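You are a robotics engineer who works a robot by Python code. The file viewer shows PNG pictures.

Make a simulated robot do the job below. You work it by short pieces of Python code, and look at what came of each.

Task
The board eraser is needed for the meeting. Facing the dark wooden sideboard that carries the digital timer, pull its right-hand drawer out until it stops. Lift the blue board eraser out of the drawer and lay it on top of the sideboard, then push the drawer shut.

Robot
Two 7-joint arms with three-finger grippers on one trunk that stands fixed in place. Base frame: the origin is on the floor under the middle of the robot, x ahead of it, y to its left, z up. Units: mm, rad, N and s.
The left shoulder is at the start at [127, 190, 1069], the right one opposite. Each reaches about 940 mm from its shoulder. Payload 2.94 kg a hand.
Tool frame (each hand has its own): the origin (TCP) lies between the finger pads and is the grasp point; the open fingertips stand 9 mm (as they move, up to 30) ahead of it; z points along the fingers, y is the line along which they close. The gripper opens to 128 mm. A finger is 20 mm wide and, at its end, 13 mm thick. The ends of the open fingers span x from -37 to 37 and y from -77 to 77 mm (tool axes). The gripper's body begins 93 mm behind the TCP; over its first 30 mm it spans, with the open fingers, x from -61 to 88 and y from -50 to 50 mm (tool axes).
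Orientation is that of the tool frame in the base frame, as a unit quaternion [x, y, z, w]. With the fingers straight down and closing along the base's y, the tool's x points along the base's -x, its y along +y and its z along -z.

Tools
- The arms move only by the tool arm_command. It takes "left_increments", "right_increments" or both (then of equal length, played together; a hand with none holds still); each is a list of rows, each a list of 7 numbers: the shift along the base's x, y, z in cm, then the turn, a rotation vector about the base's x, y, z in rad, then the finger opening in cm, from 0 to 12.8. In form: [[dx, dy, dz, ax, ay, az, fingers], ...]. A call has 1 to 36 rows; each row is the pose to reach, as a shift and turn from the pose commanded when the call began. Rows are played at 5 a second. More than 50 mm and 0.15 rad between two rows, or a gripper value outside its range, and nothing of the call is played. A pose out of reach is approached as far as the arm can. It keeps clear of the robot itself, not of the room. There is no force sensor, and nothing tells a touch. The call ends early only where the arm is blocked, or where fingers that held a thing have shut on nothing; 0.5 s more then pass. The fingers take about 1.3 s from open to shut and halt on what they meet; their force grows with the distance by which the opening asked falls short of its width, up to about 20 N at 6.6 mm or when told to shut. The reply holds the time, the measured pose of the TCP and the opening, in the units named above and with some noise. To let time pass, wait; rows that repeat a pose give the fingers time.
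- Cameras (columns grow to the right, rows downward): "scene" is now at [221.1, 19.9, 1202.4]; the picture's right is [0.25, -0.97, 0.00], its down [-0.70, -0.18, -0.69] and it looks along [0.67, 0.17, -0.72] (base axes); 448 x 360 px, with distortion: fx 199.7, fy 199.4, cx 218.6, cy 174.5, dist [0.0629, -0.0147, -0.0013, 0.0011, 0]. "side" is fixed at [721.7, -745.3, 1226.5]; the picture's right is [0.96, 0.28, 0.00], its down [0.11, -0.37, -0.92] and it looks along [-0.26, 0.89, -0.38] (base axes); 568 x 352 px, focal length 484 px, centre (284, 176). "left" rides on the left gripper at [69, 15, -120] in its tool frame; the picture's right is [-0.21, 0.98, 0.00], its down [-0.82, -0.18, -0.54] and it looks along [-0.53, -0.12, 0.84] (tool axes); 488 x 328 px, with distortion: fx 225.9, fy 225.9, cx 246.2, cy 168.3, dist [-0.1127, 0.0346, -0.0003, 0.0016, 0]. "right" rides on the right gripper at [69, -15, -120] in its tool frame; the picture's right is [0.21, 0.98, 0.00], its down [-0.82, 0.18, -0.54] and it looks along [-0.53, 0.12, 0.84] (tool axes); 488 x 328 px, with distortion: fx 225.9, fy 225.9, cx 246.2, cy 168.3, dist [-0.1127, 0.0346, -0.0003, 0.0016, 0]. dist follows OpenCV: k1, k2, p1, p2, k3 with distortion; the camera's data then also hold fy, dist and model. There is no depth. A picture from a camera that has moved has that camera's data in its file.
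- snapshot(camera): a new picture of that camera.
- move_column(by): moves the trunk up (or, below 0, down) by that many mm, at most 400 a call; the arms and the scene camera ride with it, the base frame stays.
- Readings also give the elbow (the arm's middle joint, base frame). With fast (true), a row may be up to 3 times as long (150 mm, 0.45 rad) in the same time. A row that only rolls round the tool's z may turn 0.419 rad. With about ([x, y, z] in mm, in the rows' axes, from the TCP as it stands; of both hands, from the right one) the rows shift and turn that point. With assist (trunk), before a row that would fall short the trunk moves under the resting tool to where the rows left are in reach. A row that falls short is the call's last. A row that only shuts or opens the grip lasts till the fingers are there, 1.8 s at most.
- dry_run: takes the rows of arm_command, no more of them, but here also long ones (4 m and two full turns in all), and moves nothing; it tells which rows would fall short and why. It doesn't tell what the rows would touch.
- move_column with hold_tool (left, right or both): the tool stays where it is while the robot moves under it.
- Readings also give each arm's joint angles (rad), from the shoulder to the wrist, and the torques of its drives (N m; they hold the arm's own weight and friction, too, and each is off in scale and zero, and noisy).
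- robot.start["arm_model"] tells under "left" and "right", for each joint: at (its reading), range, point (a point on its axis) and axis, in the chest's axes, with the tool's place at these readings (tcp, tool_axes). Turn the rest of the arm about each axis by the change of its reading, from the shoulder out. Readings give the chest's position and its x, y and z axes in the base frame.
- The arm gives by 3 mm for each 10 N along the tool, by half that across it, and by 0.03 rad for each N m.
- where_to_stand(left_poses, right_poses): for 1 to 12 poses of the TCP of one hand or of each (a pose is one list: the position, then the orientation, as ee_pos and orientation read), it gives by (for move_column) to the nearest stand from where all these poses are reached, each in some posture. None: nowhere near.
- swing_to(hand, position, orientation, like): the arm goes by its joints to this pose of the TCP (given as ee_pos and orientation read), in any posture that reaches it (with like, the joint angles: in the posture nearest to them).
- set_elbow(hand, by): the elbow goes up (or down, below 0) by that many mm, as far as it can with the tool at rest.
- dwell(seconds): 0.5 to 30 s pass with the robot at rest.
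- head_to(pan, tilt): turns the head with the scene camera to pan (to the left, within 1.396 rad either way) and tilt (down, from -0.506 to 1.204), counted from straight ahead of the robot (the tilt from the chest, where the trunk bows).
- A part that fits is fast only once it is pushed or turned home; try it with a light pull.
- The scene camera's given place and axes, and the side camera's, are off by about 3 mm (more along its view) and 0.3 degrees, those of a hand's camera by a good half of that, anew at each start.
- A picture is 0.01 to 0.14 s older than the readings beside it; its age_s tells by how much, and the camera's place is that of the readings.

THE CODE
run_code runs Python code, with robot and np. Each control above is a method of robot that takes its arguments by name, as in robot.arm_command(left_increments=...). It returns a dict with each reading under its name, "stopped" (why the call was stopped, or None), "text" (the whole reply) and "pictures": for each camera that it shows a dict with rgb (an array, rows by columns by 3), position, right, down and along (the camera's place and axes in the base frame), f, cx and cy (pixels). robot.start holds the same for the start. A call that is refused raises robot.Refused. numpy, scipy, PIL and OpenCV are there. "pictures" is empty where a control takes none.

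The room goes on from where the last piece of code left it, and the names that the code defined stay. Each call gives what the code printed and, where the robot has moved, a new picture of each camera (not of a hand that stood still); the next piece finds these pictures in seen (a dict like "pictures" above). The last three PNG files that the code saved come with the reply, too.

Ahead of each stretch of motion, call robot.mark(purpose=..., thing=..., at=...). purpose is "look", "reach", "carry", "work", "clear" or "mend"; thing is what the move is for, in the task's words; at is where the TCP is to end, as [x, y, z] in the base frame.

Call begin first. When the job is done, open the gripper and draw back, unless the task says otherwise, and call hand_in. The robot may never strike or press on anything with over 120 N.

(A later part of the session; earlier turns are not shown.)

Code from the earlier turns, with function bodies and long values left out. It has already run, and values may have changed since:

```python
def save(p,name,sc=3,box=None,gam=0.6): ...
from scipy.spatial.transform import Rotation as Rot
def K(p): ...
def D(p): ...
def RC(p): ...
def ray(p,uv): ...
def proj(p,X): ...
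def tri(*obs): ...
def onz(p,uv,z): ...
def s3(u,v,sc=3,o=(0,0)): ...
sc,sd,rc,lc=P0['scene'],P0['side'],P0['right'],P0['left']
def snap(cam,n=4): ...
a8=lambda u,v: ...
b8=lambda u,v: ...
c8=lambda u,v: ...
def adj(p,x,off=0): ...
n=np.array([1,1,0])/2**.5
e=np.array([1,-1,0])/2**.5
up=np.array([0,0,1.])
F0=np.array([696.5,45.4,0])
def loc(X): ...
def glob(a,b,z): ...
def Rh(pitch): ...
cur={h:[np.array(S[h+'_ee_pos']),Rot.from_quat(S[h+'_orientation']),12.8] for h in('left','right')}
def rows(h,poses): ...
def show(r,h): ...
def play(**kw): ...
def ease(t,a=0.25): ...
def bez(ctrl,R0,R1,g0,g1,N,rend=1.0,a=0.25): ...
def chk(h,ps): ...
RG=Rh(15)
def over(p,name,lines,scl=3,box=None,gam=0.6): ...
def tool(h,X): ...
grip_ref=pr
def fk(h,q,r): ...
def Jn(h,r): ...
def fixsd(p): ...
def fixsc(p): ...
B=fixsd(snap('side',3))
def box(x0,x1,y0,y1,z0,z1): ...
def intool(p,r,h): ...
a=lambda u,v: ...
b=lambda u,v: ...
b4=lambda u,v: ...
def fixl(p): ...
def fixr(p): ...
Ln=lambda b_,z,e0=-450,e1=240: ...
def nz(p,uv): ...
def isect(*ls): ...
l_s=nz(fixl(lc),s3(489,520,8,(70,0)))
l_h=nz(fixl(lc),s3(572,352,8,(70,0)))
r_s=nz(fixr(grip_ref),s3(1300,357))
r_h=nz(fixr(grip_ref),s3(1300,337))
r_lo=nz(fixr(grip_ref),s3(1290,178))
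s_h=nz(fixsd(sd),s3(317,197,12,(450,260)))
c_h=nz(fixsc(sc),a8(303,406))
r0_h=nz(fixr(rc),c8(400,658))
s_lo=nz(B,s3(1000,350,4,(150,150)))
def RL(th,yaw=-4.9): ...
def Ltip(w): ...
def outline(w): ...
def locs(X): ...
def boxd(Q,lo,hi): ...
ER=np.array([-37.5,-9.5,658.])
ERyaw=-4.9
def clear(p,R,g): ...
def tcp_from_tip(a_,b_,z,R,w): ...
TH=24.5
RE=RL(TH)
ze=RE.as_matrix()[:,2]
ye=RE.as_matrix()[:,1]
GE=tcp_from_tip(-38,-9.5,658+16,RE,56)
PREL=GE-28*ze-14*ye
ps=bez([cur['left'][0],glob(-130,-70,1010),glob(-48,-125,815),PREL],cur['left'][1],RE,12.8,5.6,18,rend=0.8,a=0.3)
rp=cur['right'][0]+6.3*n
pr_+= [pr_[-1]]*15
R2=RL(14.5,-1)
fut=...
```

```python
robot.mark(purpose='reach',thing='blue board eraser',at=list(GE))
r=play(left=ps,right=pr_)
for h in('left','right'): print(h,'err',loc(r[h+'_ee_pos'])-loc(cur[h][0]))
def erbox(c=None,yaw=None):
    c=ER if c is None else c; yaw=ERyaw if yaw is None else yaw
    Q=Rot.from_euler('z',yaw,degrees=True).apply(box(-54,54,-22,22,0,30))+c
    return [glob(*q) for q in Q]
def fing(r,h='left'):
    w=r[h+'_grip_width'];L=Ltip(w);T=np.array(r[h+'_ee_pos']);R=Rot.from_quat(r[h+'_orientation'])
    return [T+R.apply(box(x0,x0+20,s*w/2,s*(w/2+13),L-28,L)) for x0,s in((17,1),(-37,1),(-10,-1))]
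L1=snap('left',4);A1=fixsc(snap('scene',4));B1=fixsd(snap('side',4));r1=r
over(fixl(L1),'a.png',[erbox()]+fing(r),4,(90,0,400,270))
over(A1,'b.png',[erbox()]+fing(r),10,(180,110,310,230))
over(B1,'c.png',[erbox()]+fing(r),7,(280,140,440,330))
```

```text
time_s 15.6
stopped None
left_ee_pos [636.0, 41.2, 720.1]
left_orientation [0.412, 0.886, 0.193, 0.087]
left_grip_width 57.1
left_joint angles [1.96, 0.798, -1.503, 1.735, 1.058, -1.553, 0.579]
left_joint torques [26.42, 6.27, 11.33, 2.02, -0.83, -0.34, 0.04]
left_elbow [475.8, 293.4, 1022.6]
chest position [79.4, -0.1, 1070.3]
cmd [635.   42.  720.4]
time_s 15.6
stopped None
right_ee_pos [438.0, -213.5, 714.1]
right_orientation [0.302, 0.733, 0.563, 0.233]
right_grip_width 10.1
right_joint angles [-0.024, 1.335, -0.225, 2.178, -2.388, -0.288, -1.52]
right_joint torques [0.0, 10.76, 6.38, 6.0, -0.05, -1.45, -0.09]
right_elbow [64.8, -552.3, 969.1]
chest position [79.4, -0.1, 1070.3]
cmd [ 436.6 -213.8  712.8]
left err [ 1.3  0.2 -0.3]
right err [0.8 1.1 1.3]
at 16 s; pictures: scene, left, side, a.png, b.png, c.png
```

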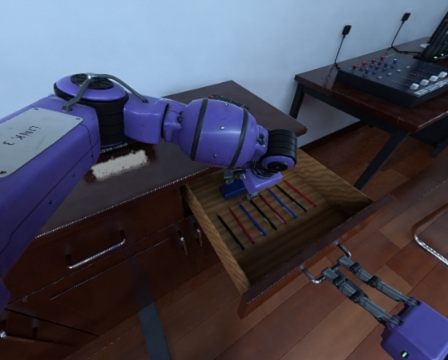

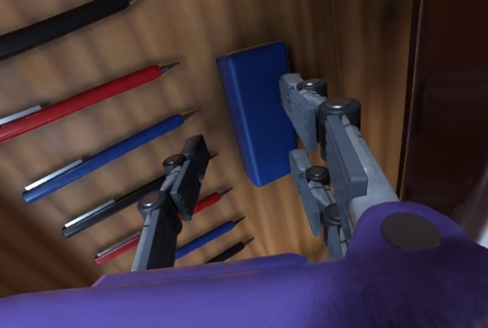

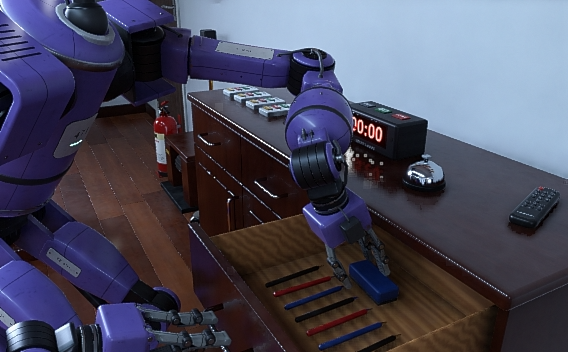

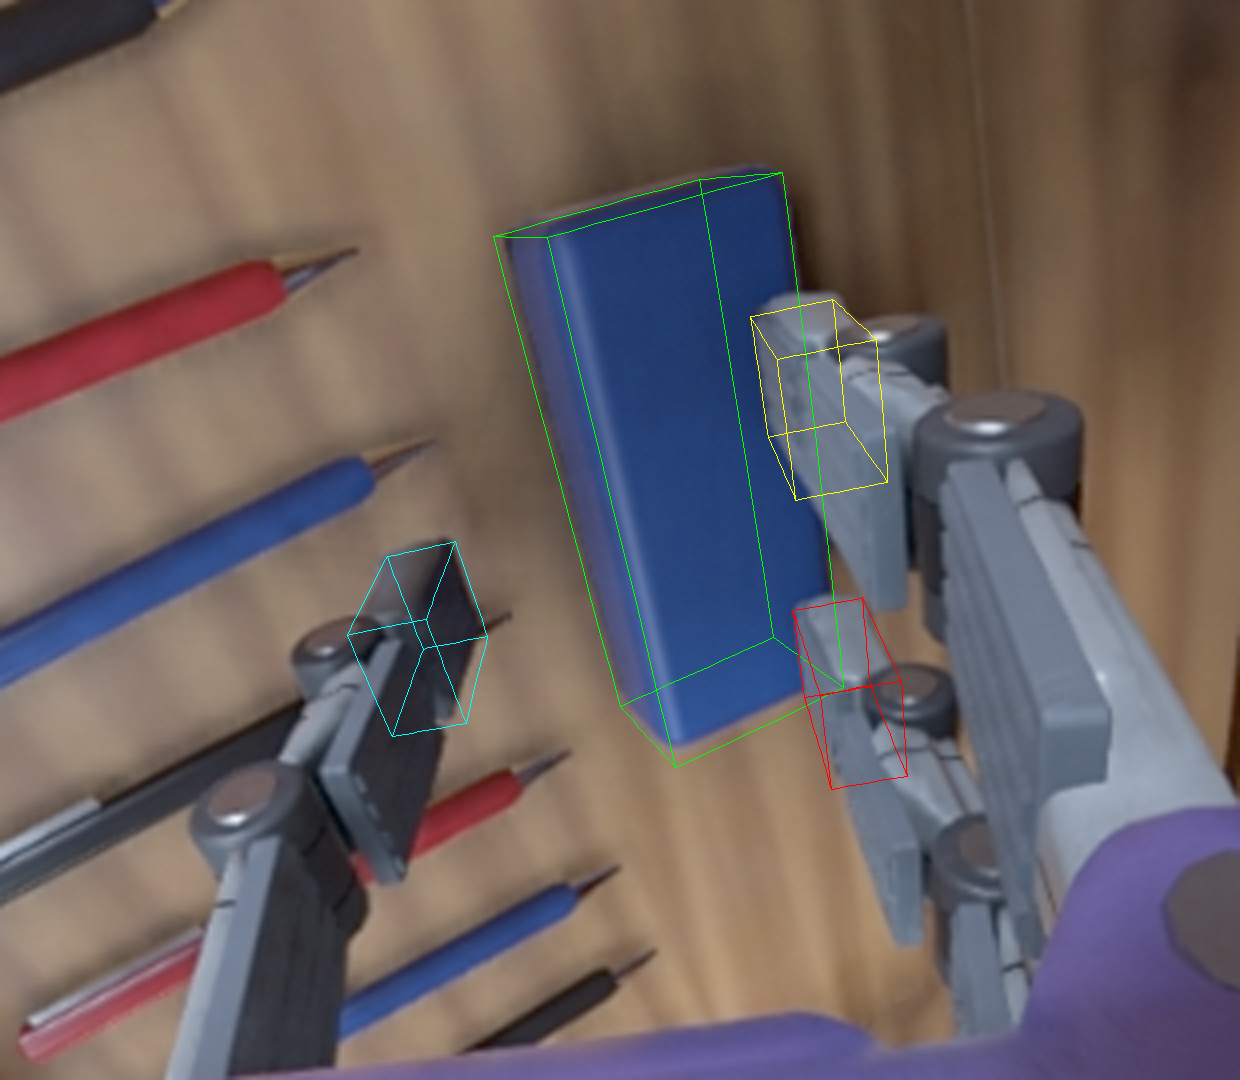

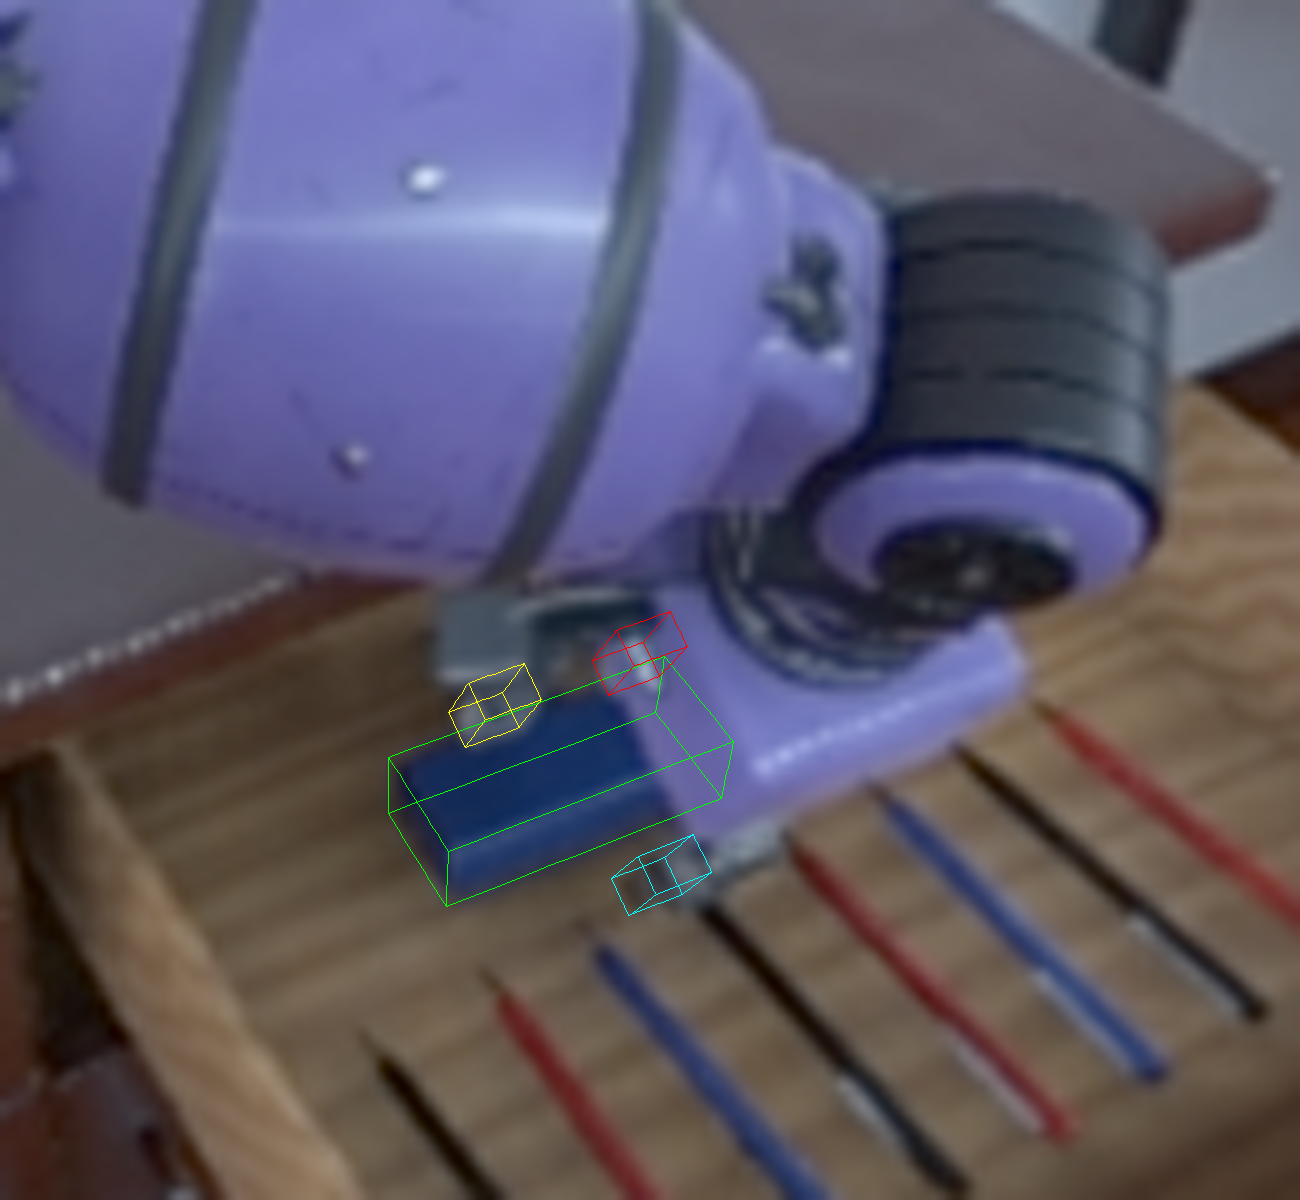

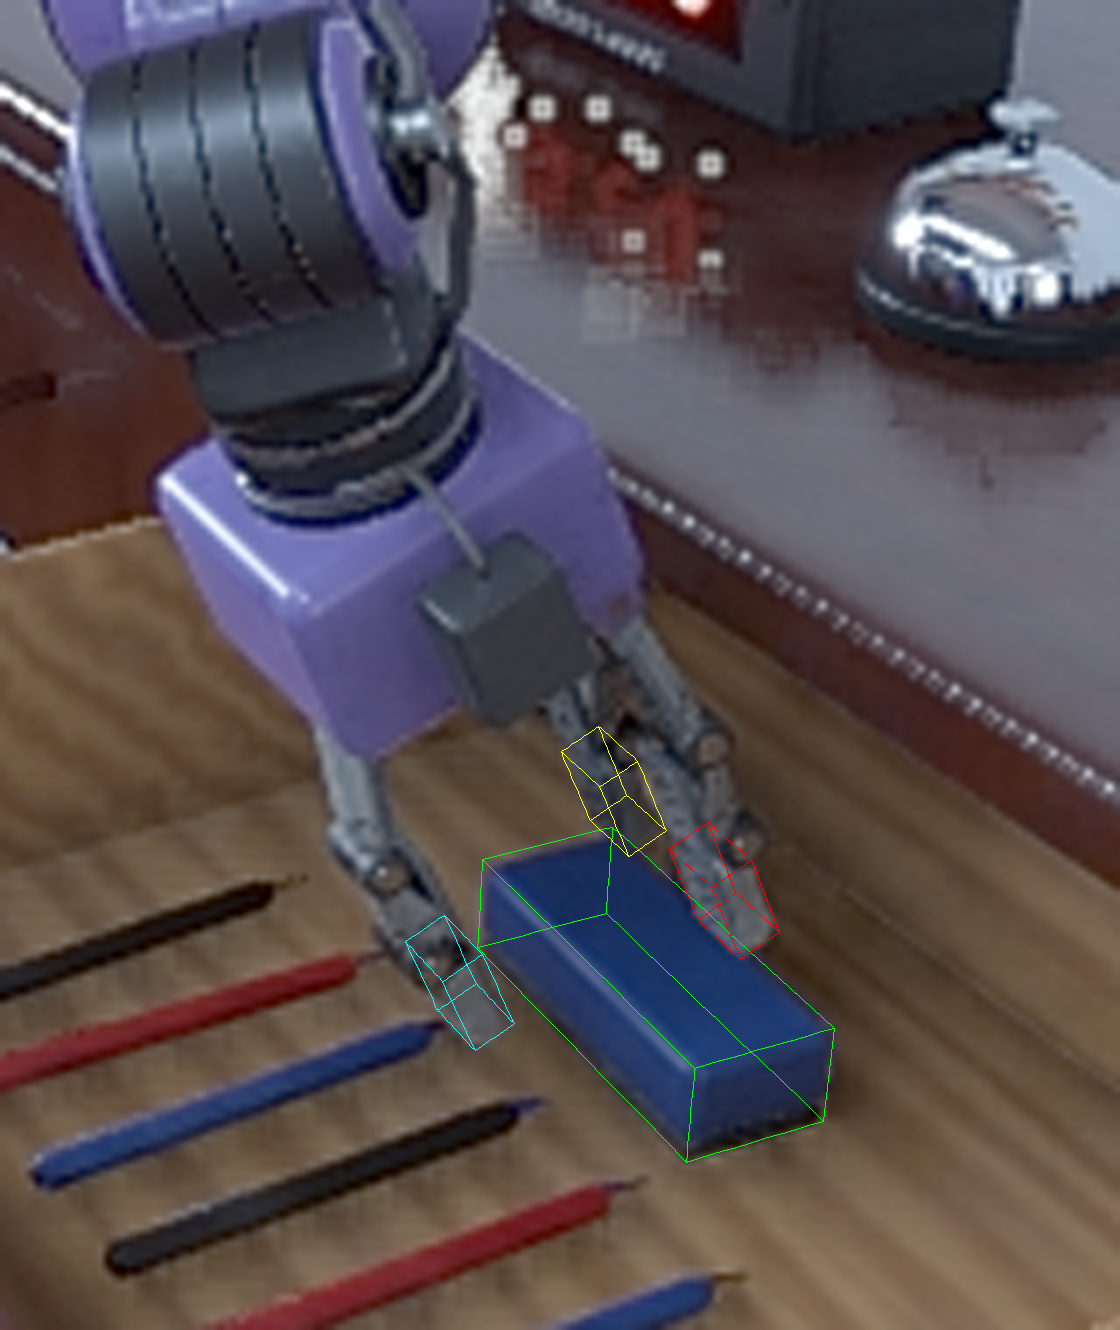

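```python
Lf=fixl(L1)
a=lambda u,v:s3(u,v,4,(90,0)); b=lambda u,v:s3(u,v,7,(280,140))
for nm,ua,ub in[('tip2',(358,250),(384,956)),('tip4',(512,616),(548,1100)),('tip5',(571,751),(650,1183)),('tip6',(621,868),(752,1275)),('end2',(281,276),(355,966)),('end3',(369,471),(433,1031)),('end5',(516,783),(610,1192)),('FR top',(676,750),(692,1070))]:
    X,rs=tri((Lf,a(*ua)),(B1,b(*ub)));print(nm,loc(X),rs)
print('cam',loc(Lf['position']))
l2=nz(Lf,np.array([411.,100]))
print(isect(l2,r_lo),isect(l2,s_lo),isect(l2,l_s))
Q=r['left_ee_pos']+Rot.from_quat(r['left_orientation']).apply(outline(57)[3*64:4*64])
over(Lf,'a.png',[Ln(-7,792,-160,20),Ln(-7,818,-140,-60),Q],5,(250,0,488,280),gam=.45)
save(L1,'b.png',10,(200,30,320,200))
```

```text
tip2 [-101.1  -53.2  660.1] [array([-2.8, -0.5]), array([ 0.9, -0.1])]
tip4 [-23.3 -53.1 660.7] [array([-1.4, -0.1]), array([ 0.6, -0.2])]
tip5 [ 17.3 -51.7 660. ] [array([0.2, 0. ]), array([-0.1,  0. ])]
tip6 [ 58.9 -52.1 660.2] [array([0.2, 0. ]), array([-0.1,  0. ])]
end2 [-101.   -65.6  660.6] [array([-0., -0.]), array([ 0., -0.])]
end3 [-63.5 -65.5 661.4] [array([1.2, 0.1]), array([-0.4,  0.1])]
end5 [ 17.2 -66.  661.9] [array([1.3, 0.1]), array([-0.6,  0.2])]
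FR top [ 11.  -34.6 685.9] [array([-0.4, -0. ]), array([ 0.2, -0.1])]
cam [-110.9  -74.9  834. ]
(array([-11.2, 794.2]), array([0., 0.])) (array([ 40. , 762.2]), array([-0.,  0.])) (array([-14.7, 796.4]), array([-0.,  0.]))
at 16 s; pictures: a.png, b.png
```

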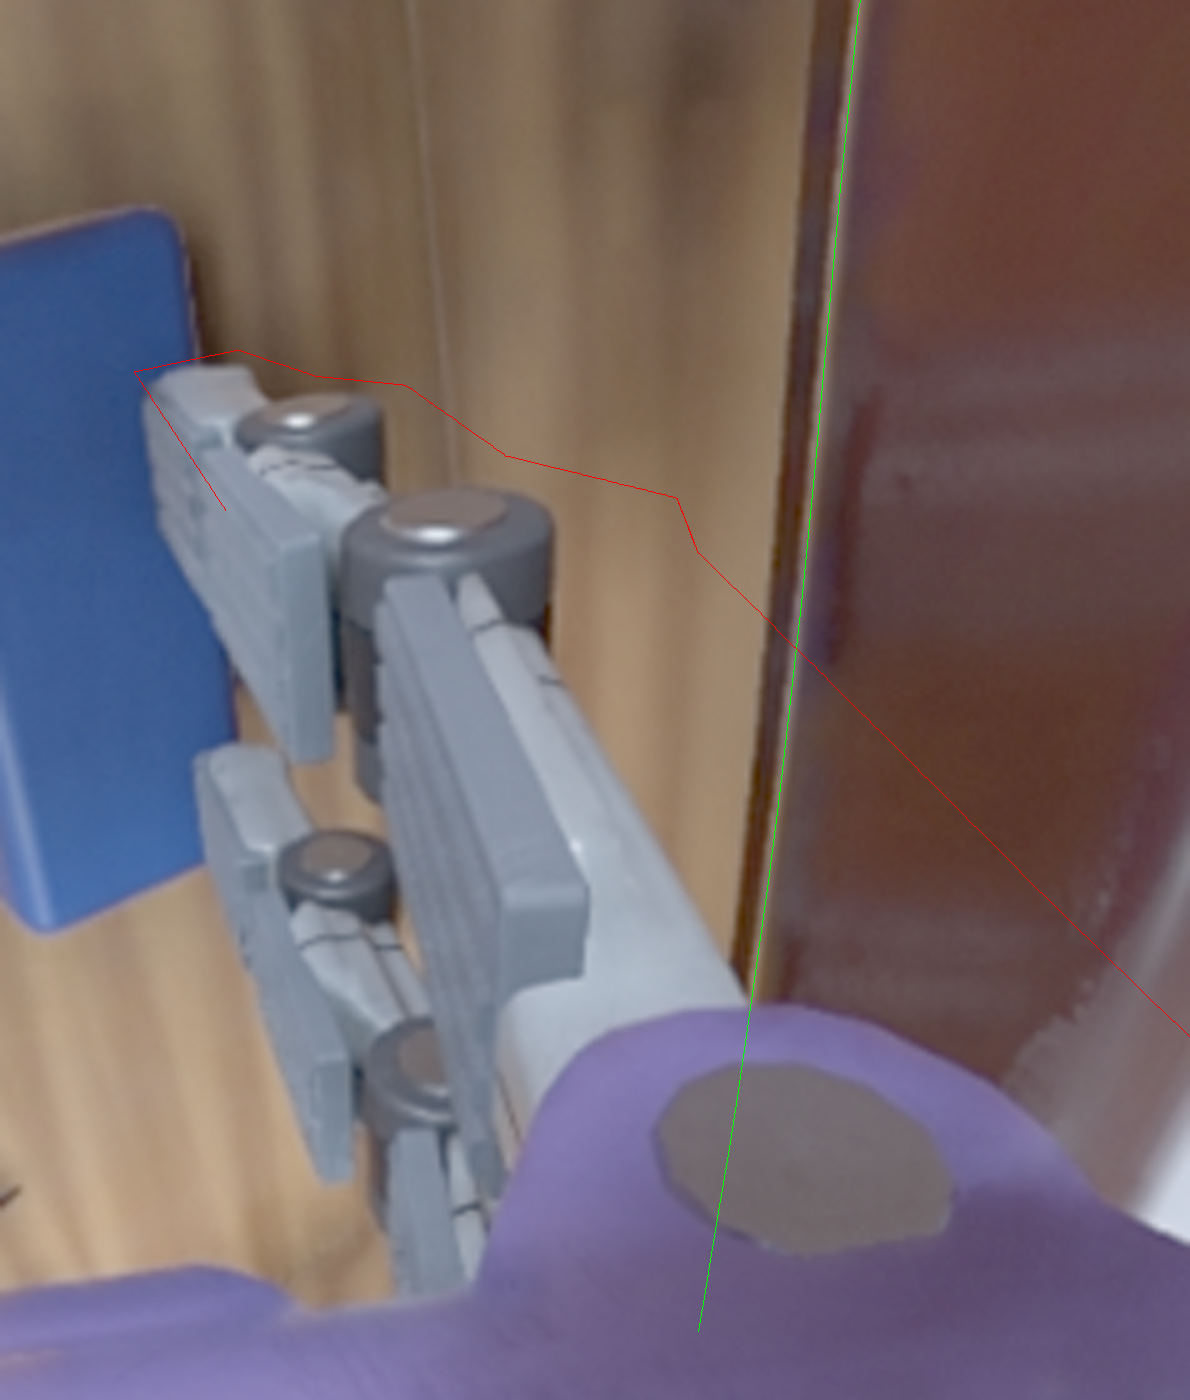

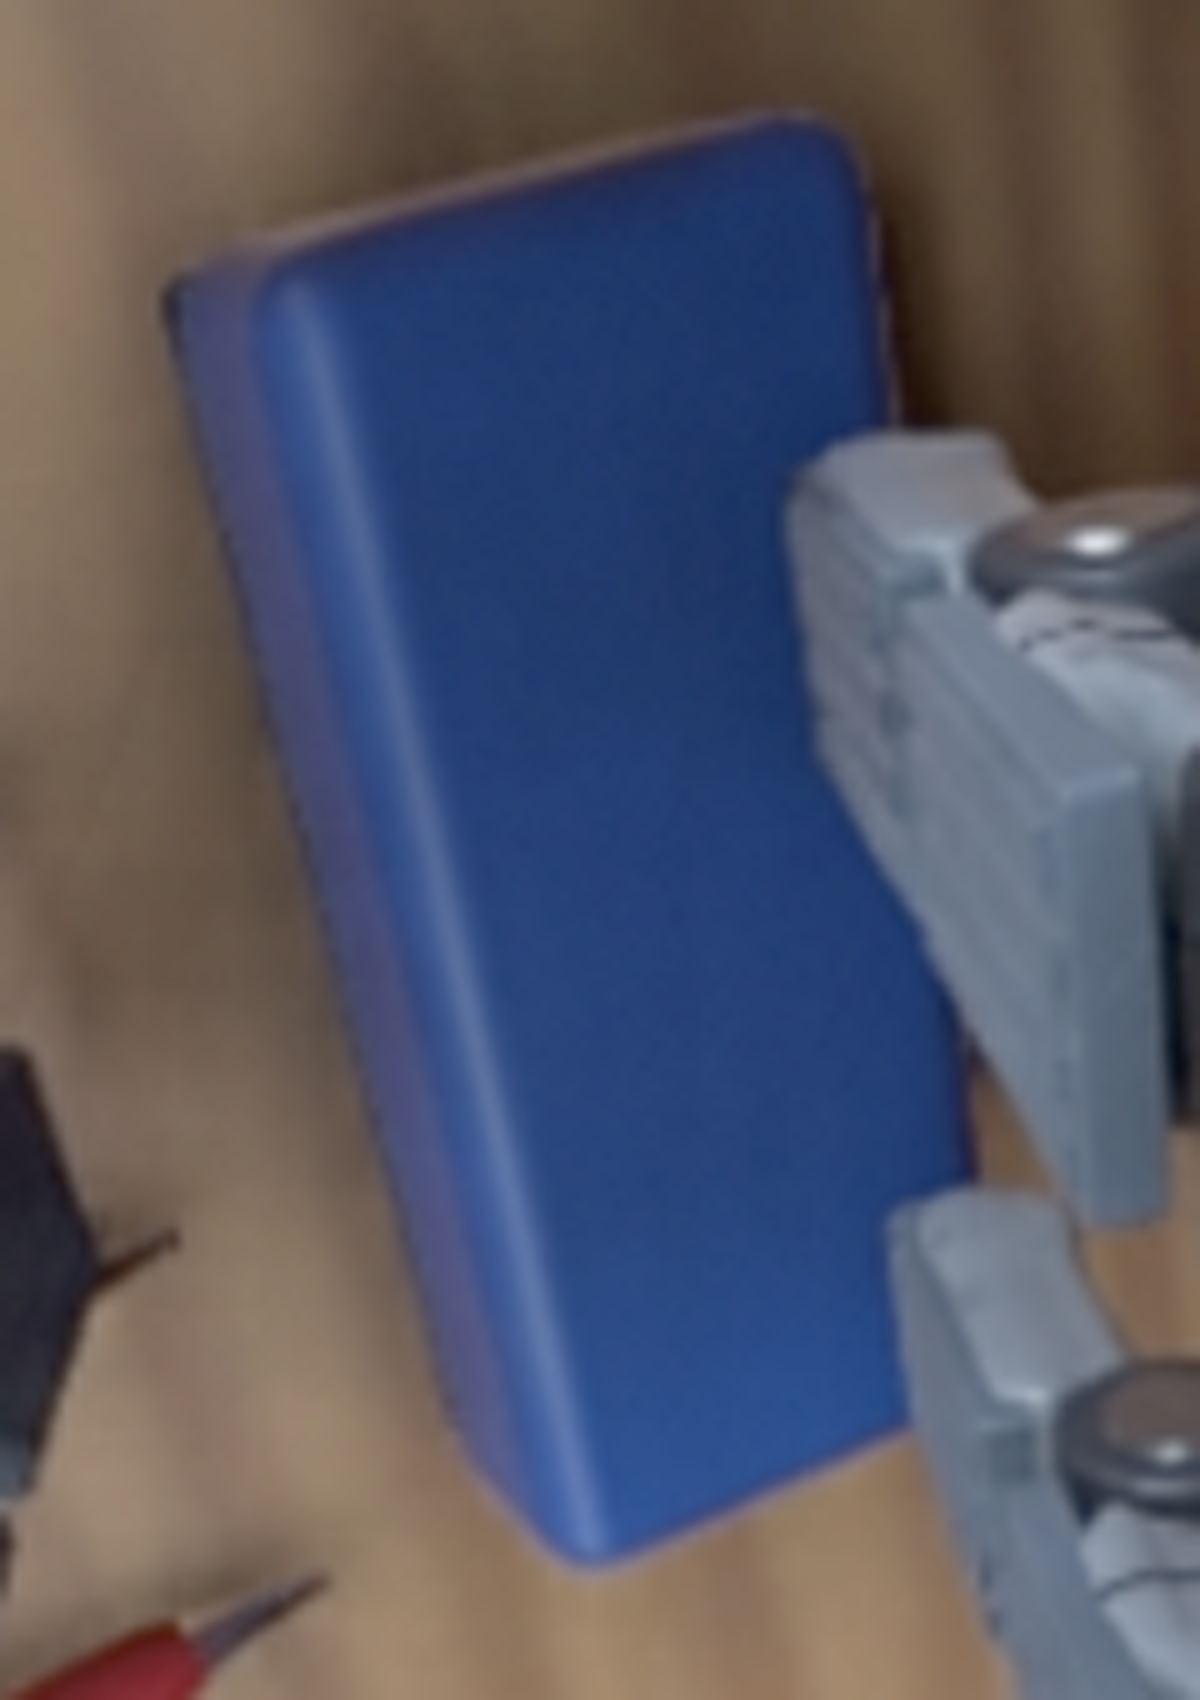

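```python
ER=np.array([-39.5,-9.3,657.]); 
TH=25;RE=RL(TH); ze=RE.as_matrix()[:,2];ye=RE.as_matrix()[:,1]
GE=tcp_from_tip(-42.5,-9.6,673.3,RE,57)
ps=bez([cur['left'][0],GE-20*ze-6*ye,GE-10*ze+0.5*ye,GE],cur['left'][1],RE,5.6,5.6,6,a=0.3)
for p,R,g in ps: print(loc(p),round(g,1),{k:float(v) for k,v in clear(p,R,5.7).items()})
assert min(clear(p,R,5.7)['top'] for p,R,g in ps)>0.5
r=play(left=ps); print('err',loc(r['left_ee_pos'])-loc(cur['left'][0]),(Rot.from_quat(r['left_orientation'])*cur['left'][1].inv()).as_rotvec().round(3))
L2=snap('left',3);B2=fixsd(snap('side',4));r2=r
over(fixl(L2),'a.png',[erbox()],4,(90,0,488,290))
save(B2,'c.png',9,(300,190,430,320),gam=.5)
```

```text
[-41.7 -44.  719.5] 5.6 {'top': 6.7, 'floor': 17.6, 'er': 17.7, 'bell': 127.0, 'timer': 256.0}
[-43.  -38.6 716.5] 5.6 {'top': 5.1, 'floor': 14.6, 'er': 14.8, 'bell': 123.0, 'timer': 252.0}
[-43.8 -32.2 712.2] 5.6 {'top': 2.8, 'floor': 10.3, 'er': 10.6, 'bell': 118.0, 'timer': 248.0}
[-43.8 -26.5 707. ] 5.6 {'top': 2.4, 'floor': 5.0, 'er': 5.4, 'bell': 115.0, 'timer': 243.0}
[-43.6 -22.8 701.8] 5.6 {'top': 2.2, 'floor': -0.3, 'er': 2.4, 'bell': 114.0, 'timer': 240.0}
[-43.6 -21.9 699.8] 5.6 {'top': 1.9, 'floor': -2.2, 'er': 3.3, 'bell': 114.0, 'timer': 240.0}
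time_s 17.1
stopped None
left_ee_pos [651.9, 60.5, 698.8]
left_orientation [0.411, 0.886, 0.195, 0.09]
left_grip_width 57.1
left_joint angles [1.927, 0.817, -1.517, 1.689, 1.019, -1.503, 0.538]
left_joint torques [26.69, 6.66, 11.16, 2.3, -0.83, -0.41, 0.06]
left_elbow [471.8, 303.3, 1014.8]
chest position [79.4, -0.1, 1070.3]
cmd [650.2  60.7 699.8]
err [ 1.4  1.  -1. ] [-0.002  0.003  0.002]
at 17 s; pictures: scene, left, side, a.png, c.png
```

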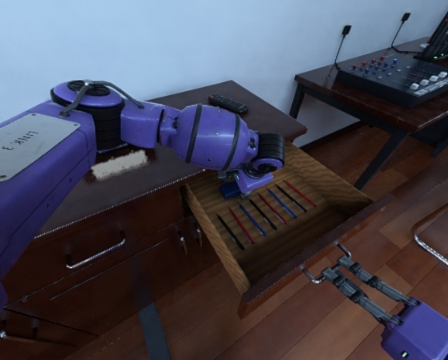

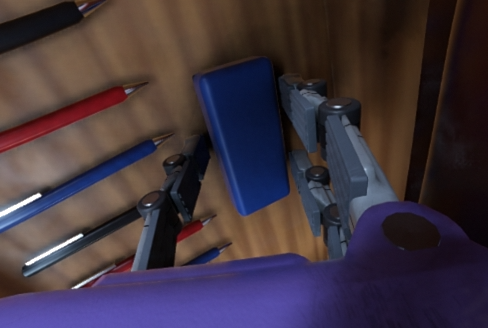

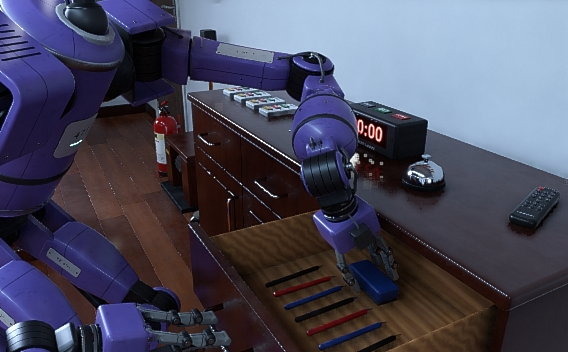

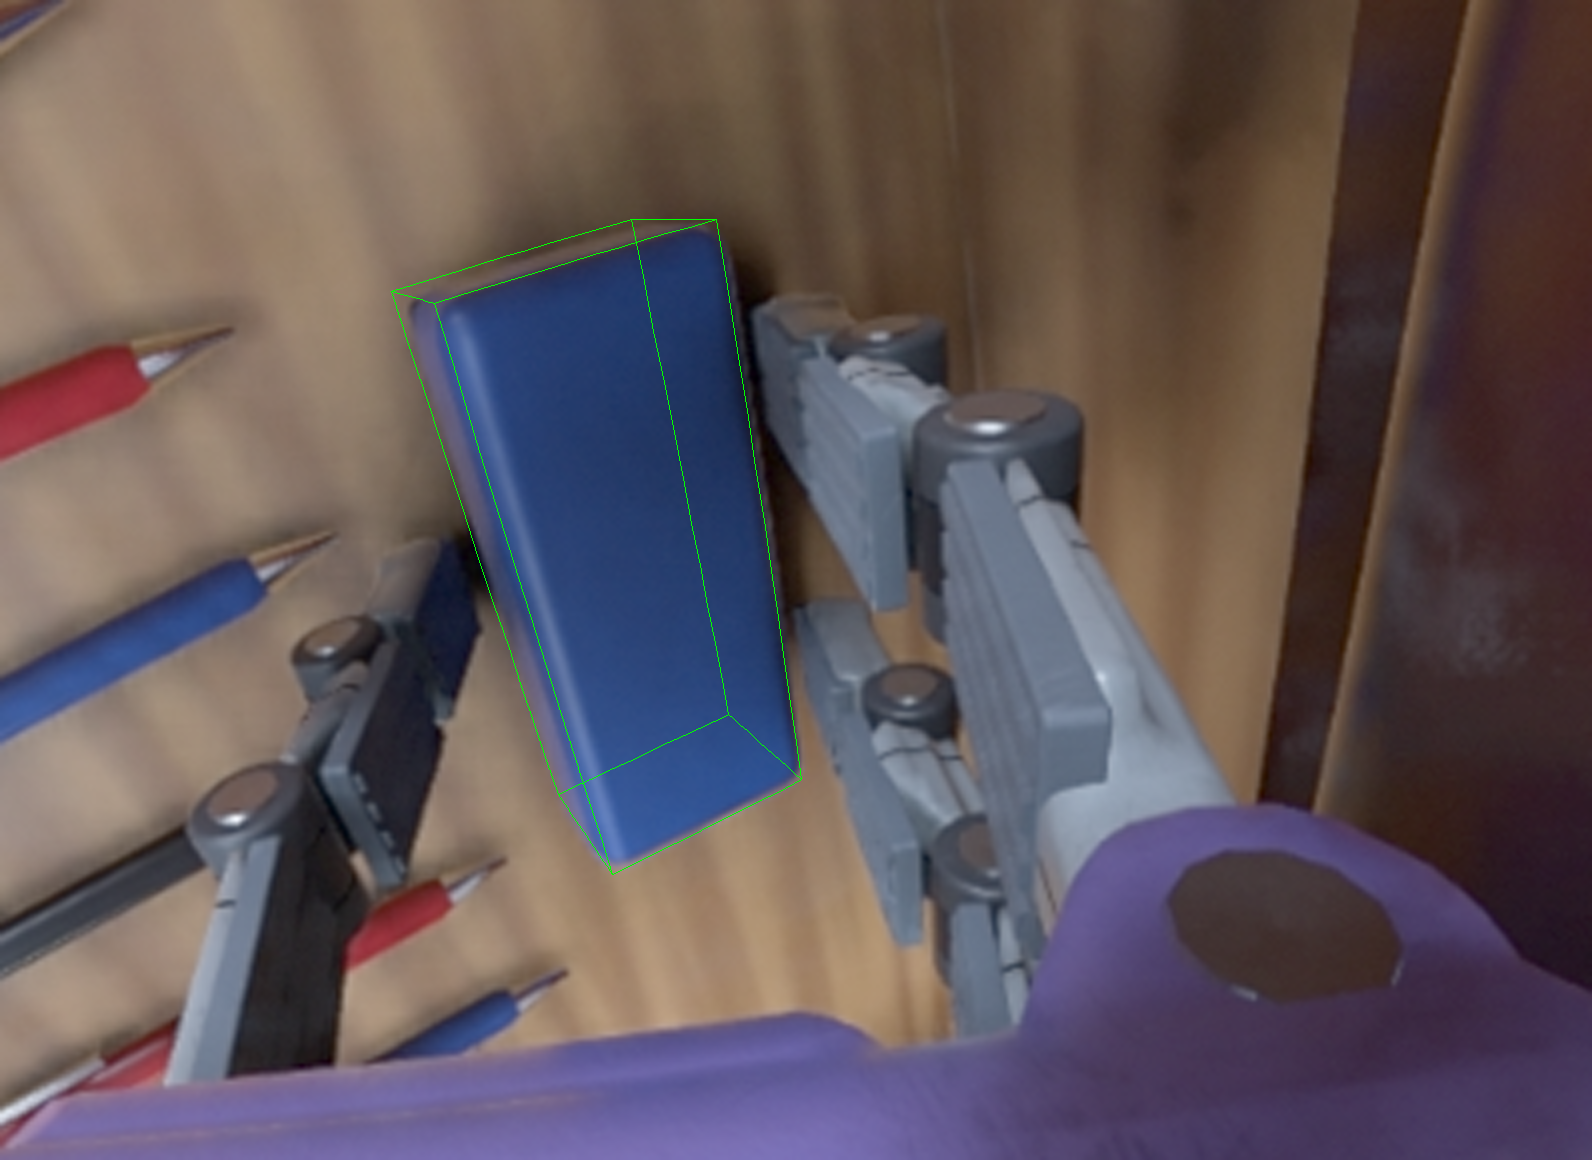

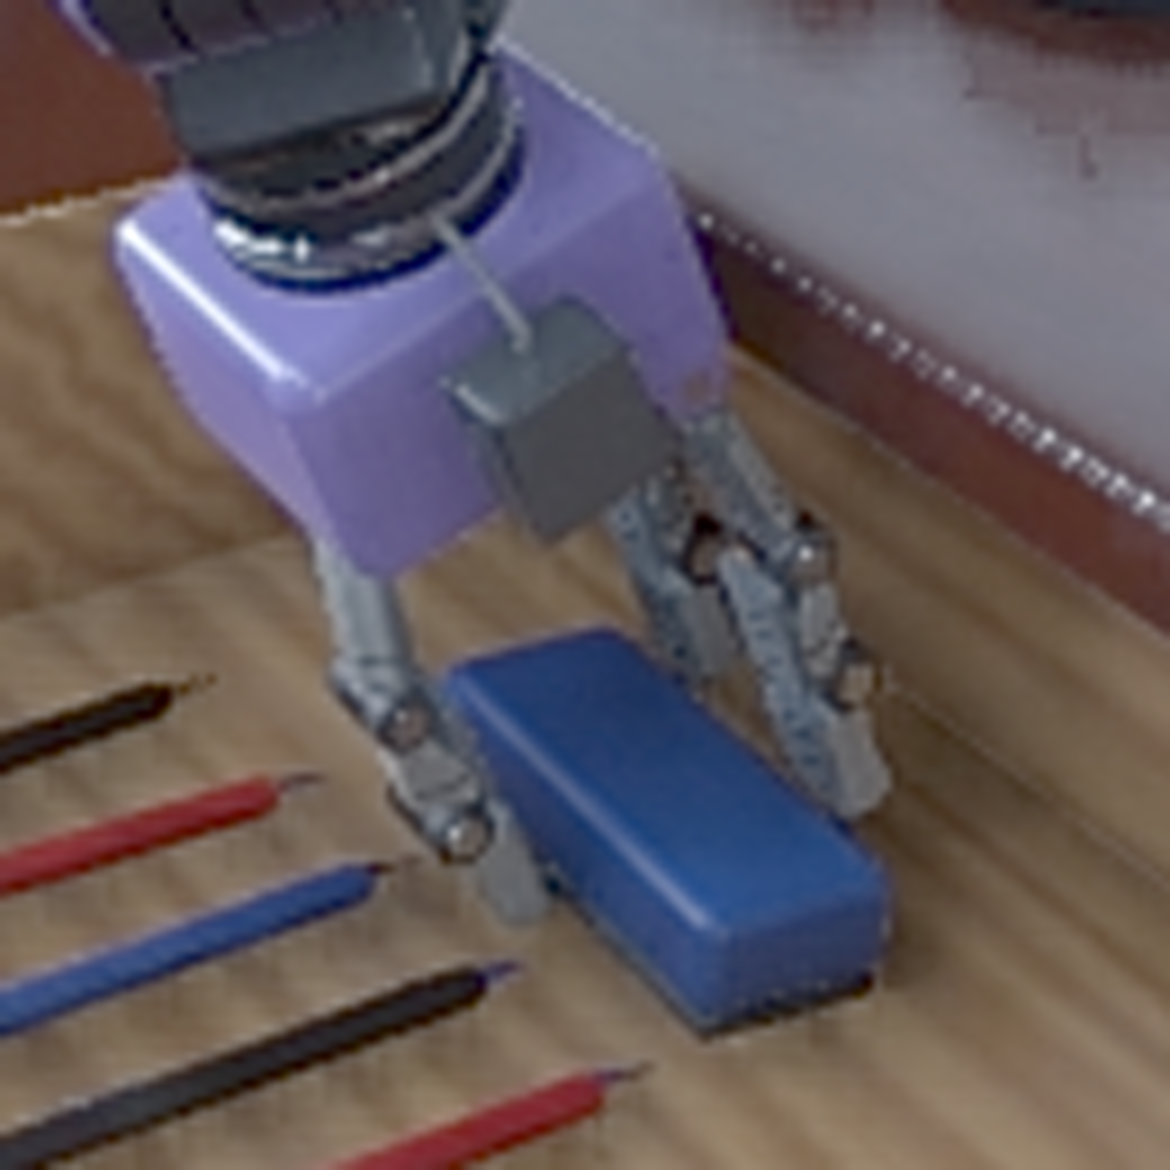

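```python
from scipy.interpolate import PchipInterpolator
def by_rear(a_,nr,zr,th,yaw,w=57):
    R=RL(th,yaw); return glob(a_,nr,zr)-R.apply([0,w/2,Ltip(w)]),R
print(loc(cur['left'][0]+cur['left'][1].apply([0,28.5,Ltip(57)])))
keys=[(-40.5,14.0,684.0,24.2,-4.9),(-41,10.0,682.8,22.6,-4.6),(-42,4.5,682.6,20.4,-3.4),(-43,-1.2,682.6,18.0,-2.0),(-43.6,-4.0,682.6,16.8,-1.2)]
ps=[(*by_rear(*k),5.6) for k in keys]
for p,R,g in ps: print(loc(p),{k:float(v) for k,v in clear(p,R,5.7).items()},loc(p+R.apply([0,-28.5,Ltip(57)])))
assert min(clear(p,R,5.7)['top'] for p,R,g in ps)>1.5
robot.mark(purpose='work',thing='blue board eraser (draw it out from under the top)',at=list(ps[-1][0]))
r=play(left=ps); print('err',loc(r['left_ee_pos'])-loc(cur['left'][0]),(Rot.from_quat(r['left_orientation'])*cur['left'][1].inv()).as_rotvec().round(3))
L3=snap('left',3);B3=fixsd(snap('side',4));r3=r
ER=np.array([-42,-26.5,657.]);ERyaw=-1.2
over(fixl(L3),'a.png',[erbox()],4,(90,0,488,290))
over(B3,'c.png',[erbox()],9,(300,190,430,320),gam=.5)
```

```text
[-40.3  16.1 685.3]
[-43.7 -23.9 699. ] {'top': 2.5, 'floor': -2.7, 'er': 1.1, 'bell': 116.0, 'timer': 240.0} [-44.9 -37.8 660.6]
[-44.  -27.4 698.9] {'top': 3.7, 'floor': -2.1, 'er': -3.1, 'bell': 118.0, 'timer': 241.0} [-45.2 -42.5 660.9]
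[-44.2 -32.4 700.1] {'top': 5.9, 'floor': 0.2, 'er': -4.4, 'bell': 121.0, 'timer': 244.0} [-45.2 -48.8 662.7]
[-44.3 -37.3 701.6] {'top': 6.8, 'floor': 3.0, 'er': -4.4, 'bell': 124.0, 'timer': 246.0} [-44.9 -55.4 665. ]
[-44.3 -39.7 702.4] {'top': 7.6, 'floor': 4.4, 'er': -4.4, 'bell': 126.0, 'timer': 247.0} [-44.7 -58.6 666.1]
time_s 18.5
stopped None
left_ee_pos [637.7, 49.3, 702.0]
left_orientation [0.389, 0.909, 0.136, 0.056]
left_grip_width 57.1
left_joint angles [1.908, 0.827, -1.449, 1.67, 1.147, -1.491, 0.527]
left_joint torques [27.51, 6.72, 11.24, 2.62, -0.66, -0.32, 0.07]
left_elbow [470.5, 307.6, 1010.9]
chest position [79.3, -0.1, 1070.3]
cmd [637.   48.7 702.4]
err [ 0.   0.9 -0.4] [ 0.004  0.001 -0.002]
at 19 s; pictures: scene, left, side, a.png, c.png
```

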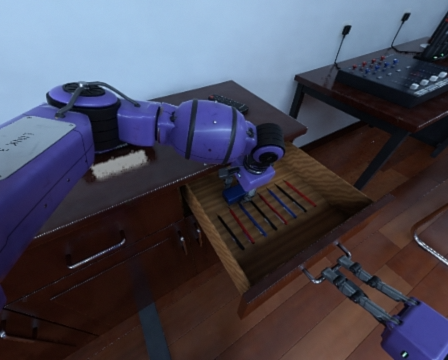

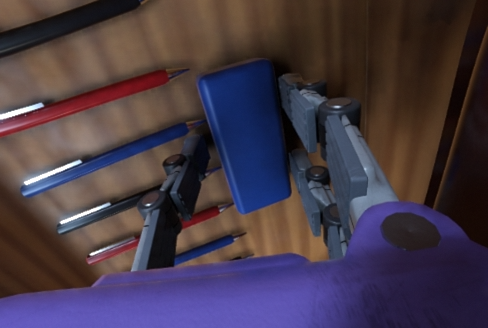

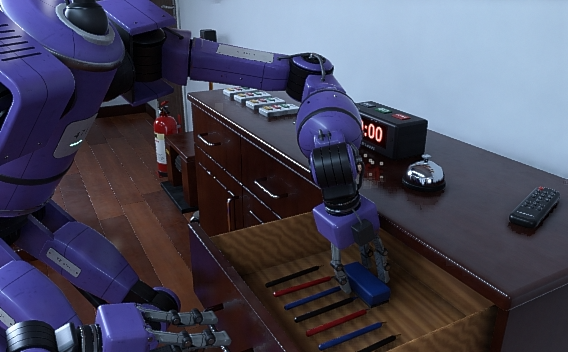

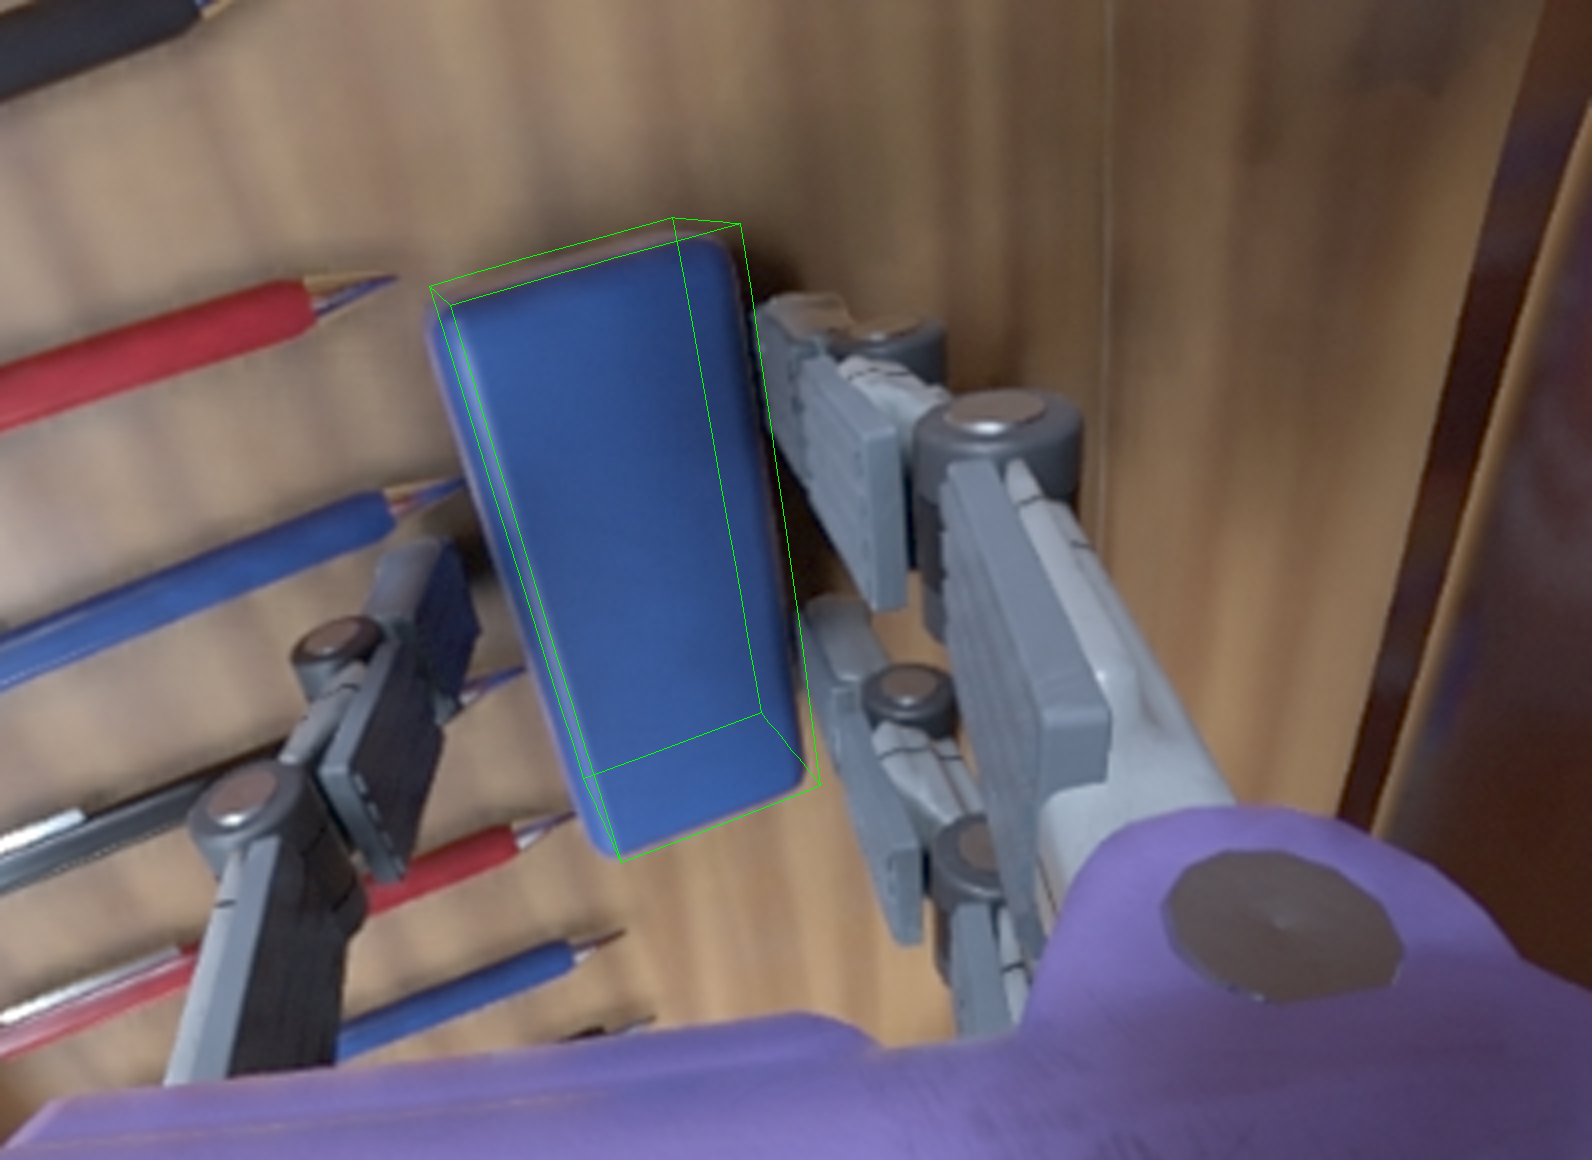

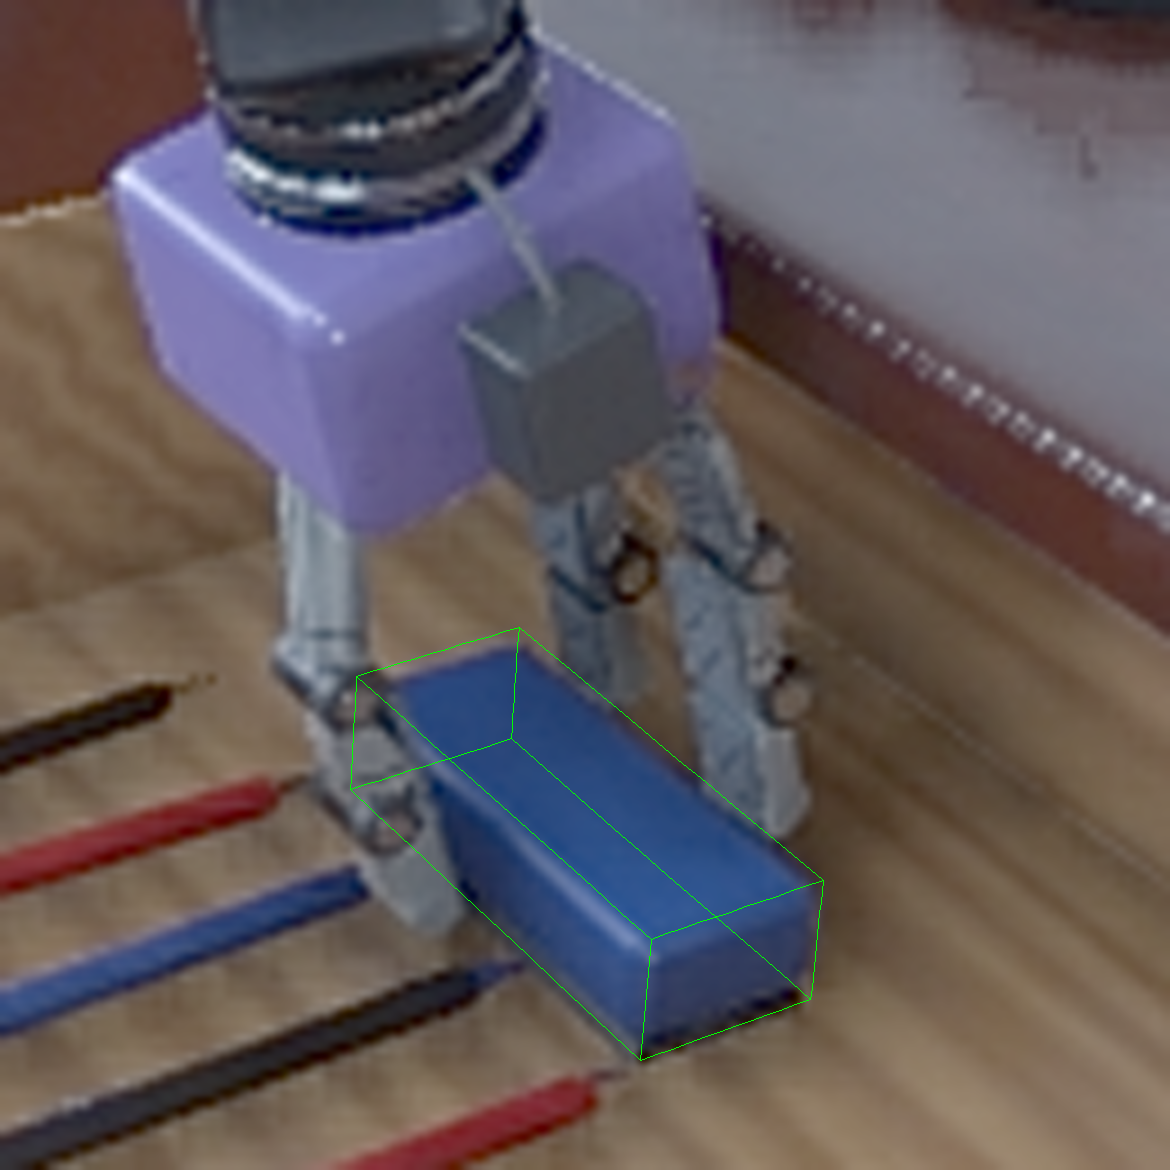

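```python
ER=np.array([-41.5,-28.3,657.]);ERyaw=-1.0
keys=[(-43.4,-1.8,680.0,16.4,-1.1),(-43.2,0.5,675.5,15.7,-1.0)]
ps=[(*by_rear(*k),5.6) for k in keys]
for p,R,g in ps: print(loc(p),{k:float(v) for k,v in clear(p,R,5.7).items()},loc(p+R.apply([0,-28.5,Ltip(57)])))
assert min(clear(p,R,5.7)['top'] for p,R,g in ps)>1.9
ps.append((ps[-1][0],ps[-1][1],3.4))
robot.mark(purpose='reach',thing='blue board eraser',at=list(ps[-1][0]))
r=play(left=ps); print('err',loc(r['left_ee_pos'])-loc(cur['left'][0]),(Rot.from_quat(r['left_orientation'])*cur['left'][1].inv()).as_rotvec().round(3))
L4=snap('left',3);B4=fixsd(snap('side',4));r4=r
over(fixl(L4),'a.png',[erbox()],4,(90,0,488,290))
over(B4,'c.png',[erbox()],9,(300,190,430,320),gam=.5)
```

```text
[-44.1 -37.4 700. ] {'top': 6.2, 'floor': 2.2, 'er': 2.3, 'bell': 124.0, 'timer': 245.0} [-44.4 -56.5 663.9]
[-43.8 -34.9 696. ] {'top': 5.3, 'floor': -1.4, 'er': 4.1, 'bell': 124.0, 'timer': 242.0} [-44.2 -54.4 660.1]
time_s 20.0
stopped None
left_ee_pos [641.2, 52.2, 694.4]
left_orientation [0.389, 0.911, 0.124, 0.054]
left_grip_width 52.9
left_joint angles [1.892, 0.834, -1.442, 1.649, 1.154, -1.463, 0.499]
left_joint torques [27.32, 6.98, 11.18, 2.5, -0.55, -0.31, 0.05]
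left_elbow [467.8, 310.7, 1008.3]
chest position [79.3, -0.1, 1070.3]
cmd [640.9  51.7 696. ]
err [-0.1  0.6 -1.6] [-0.003  0.001 -0.005]
at 20 s; pictures: scene, left, side, a.png, c.png
```

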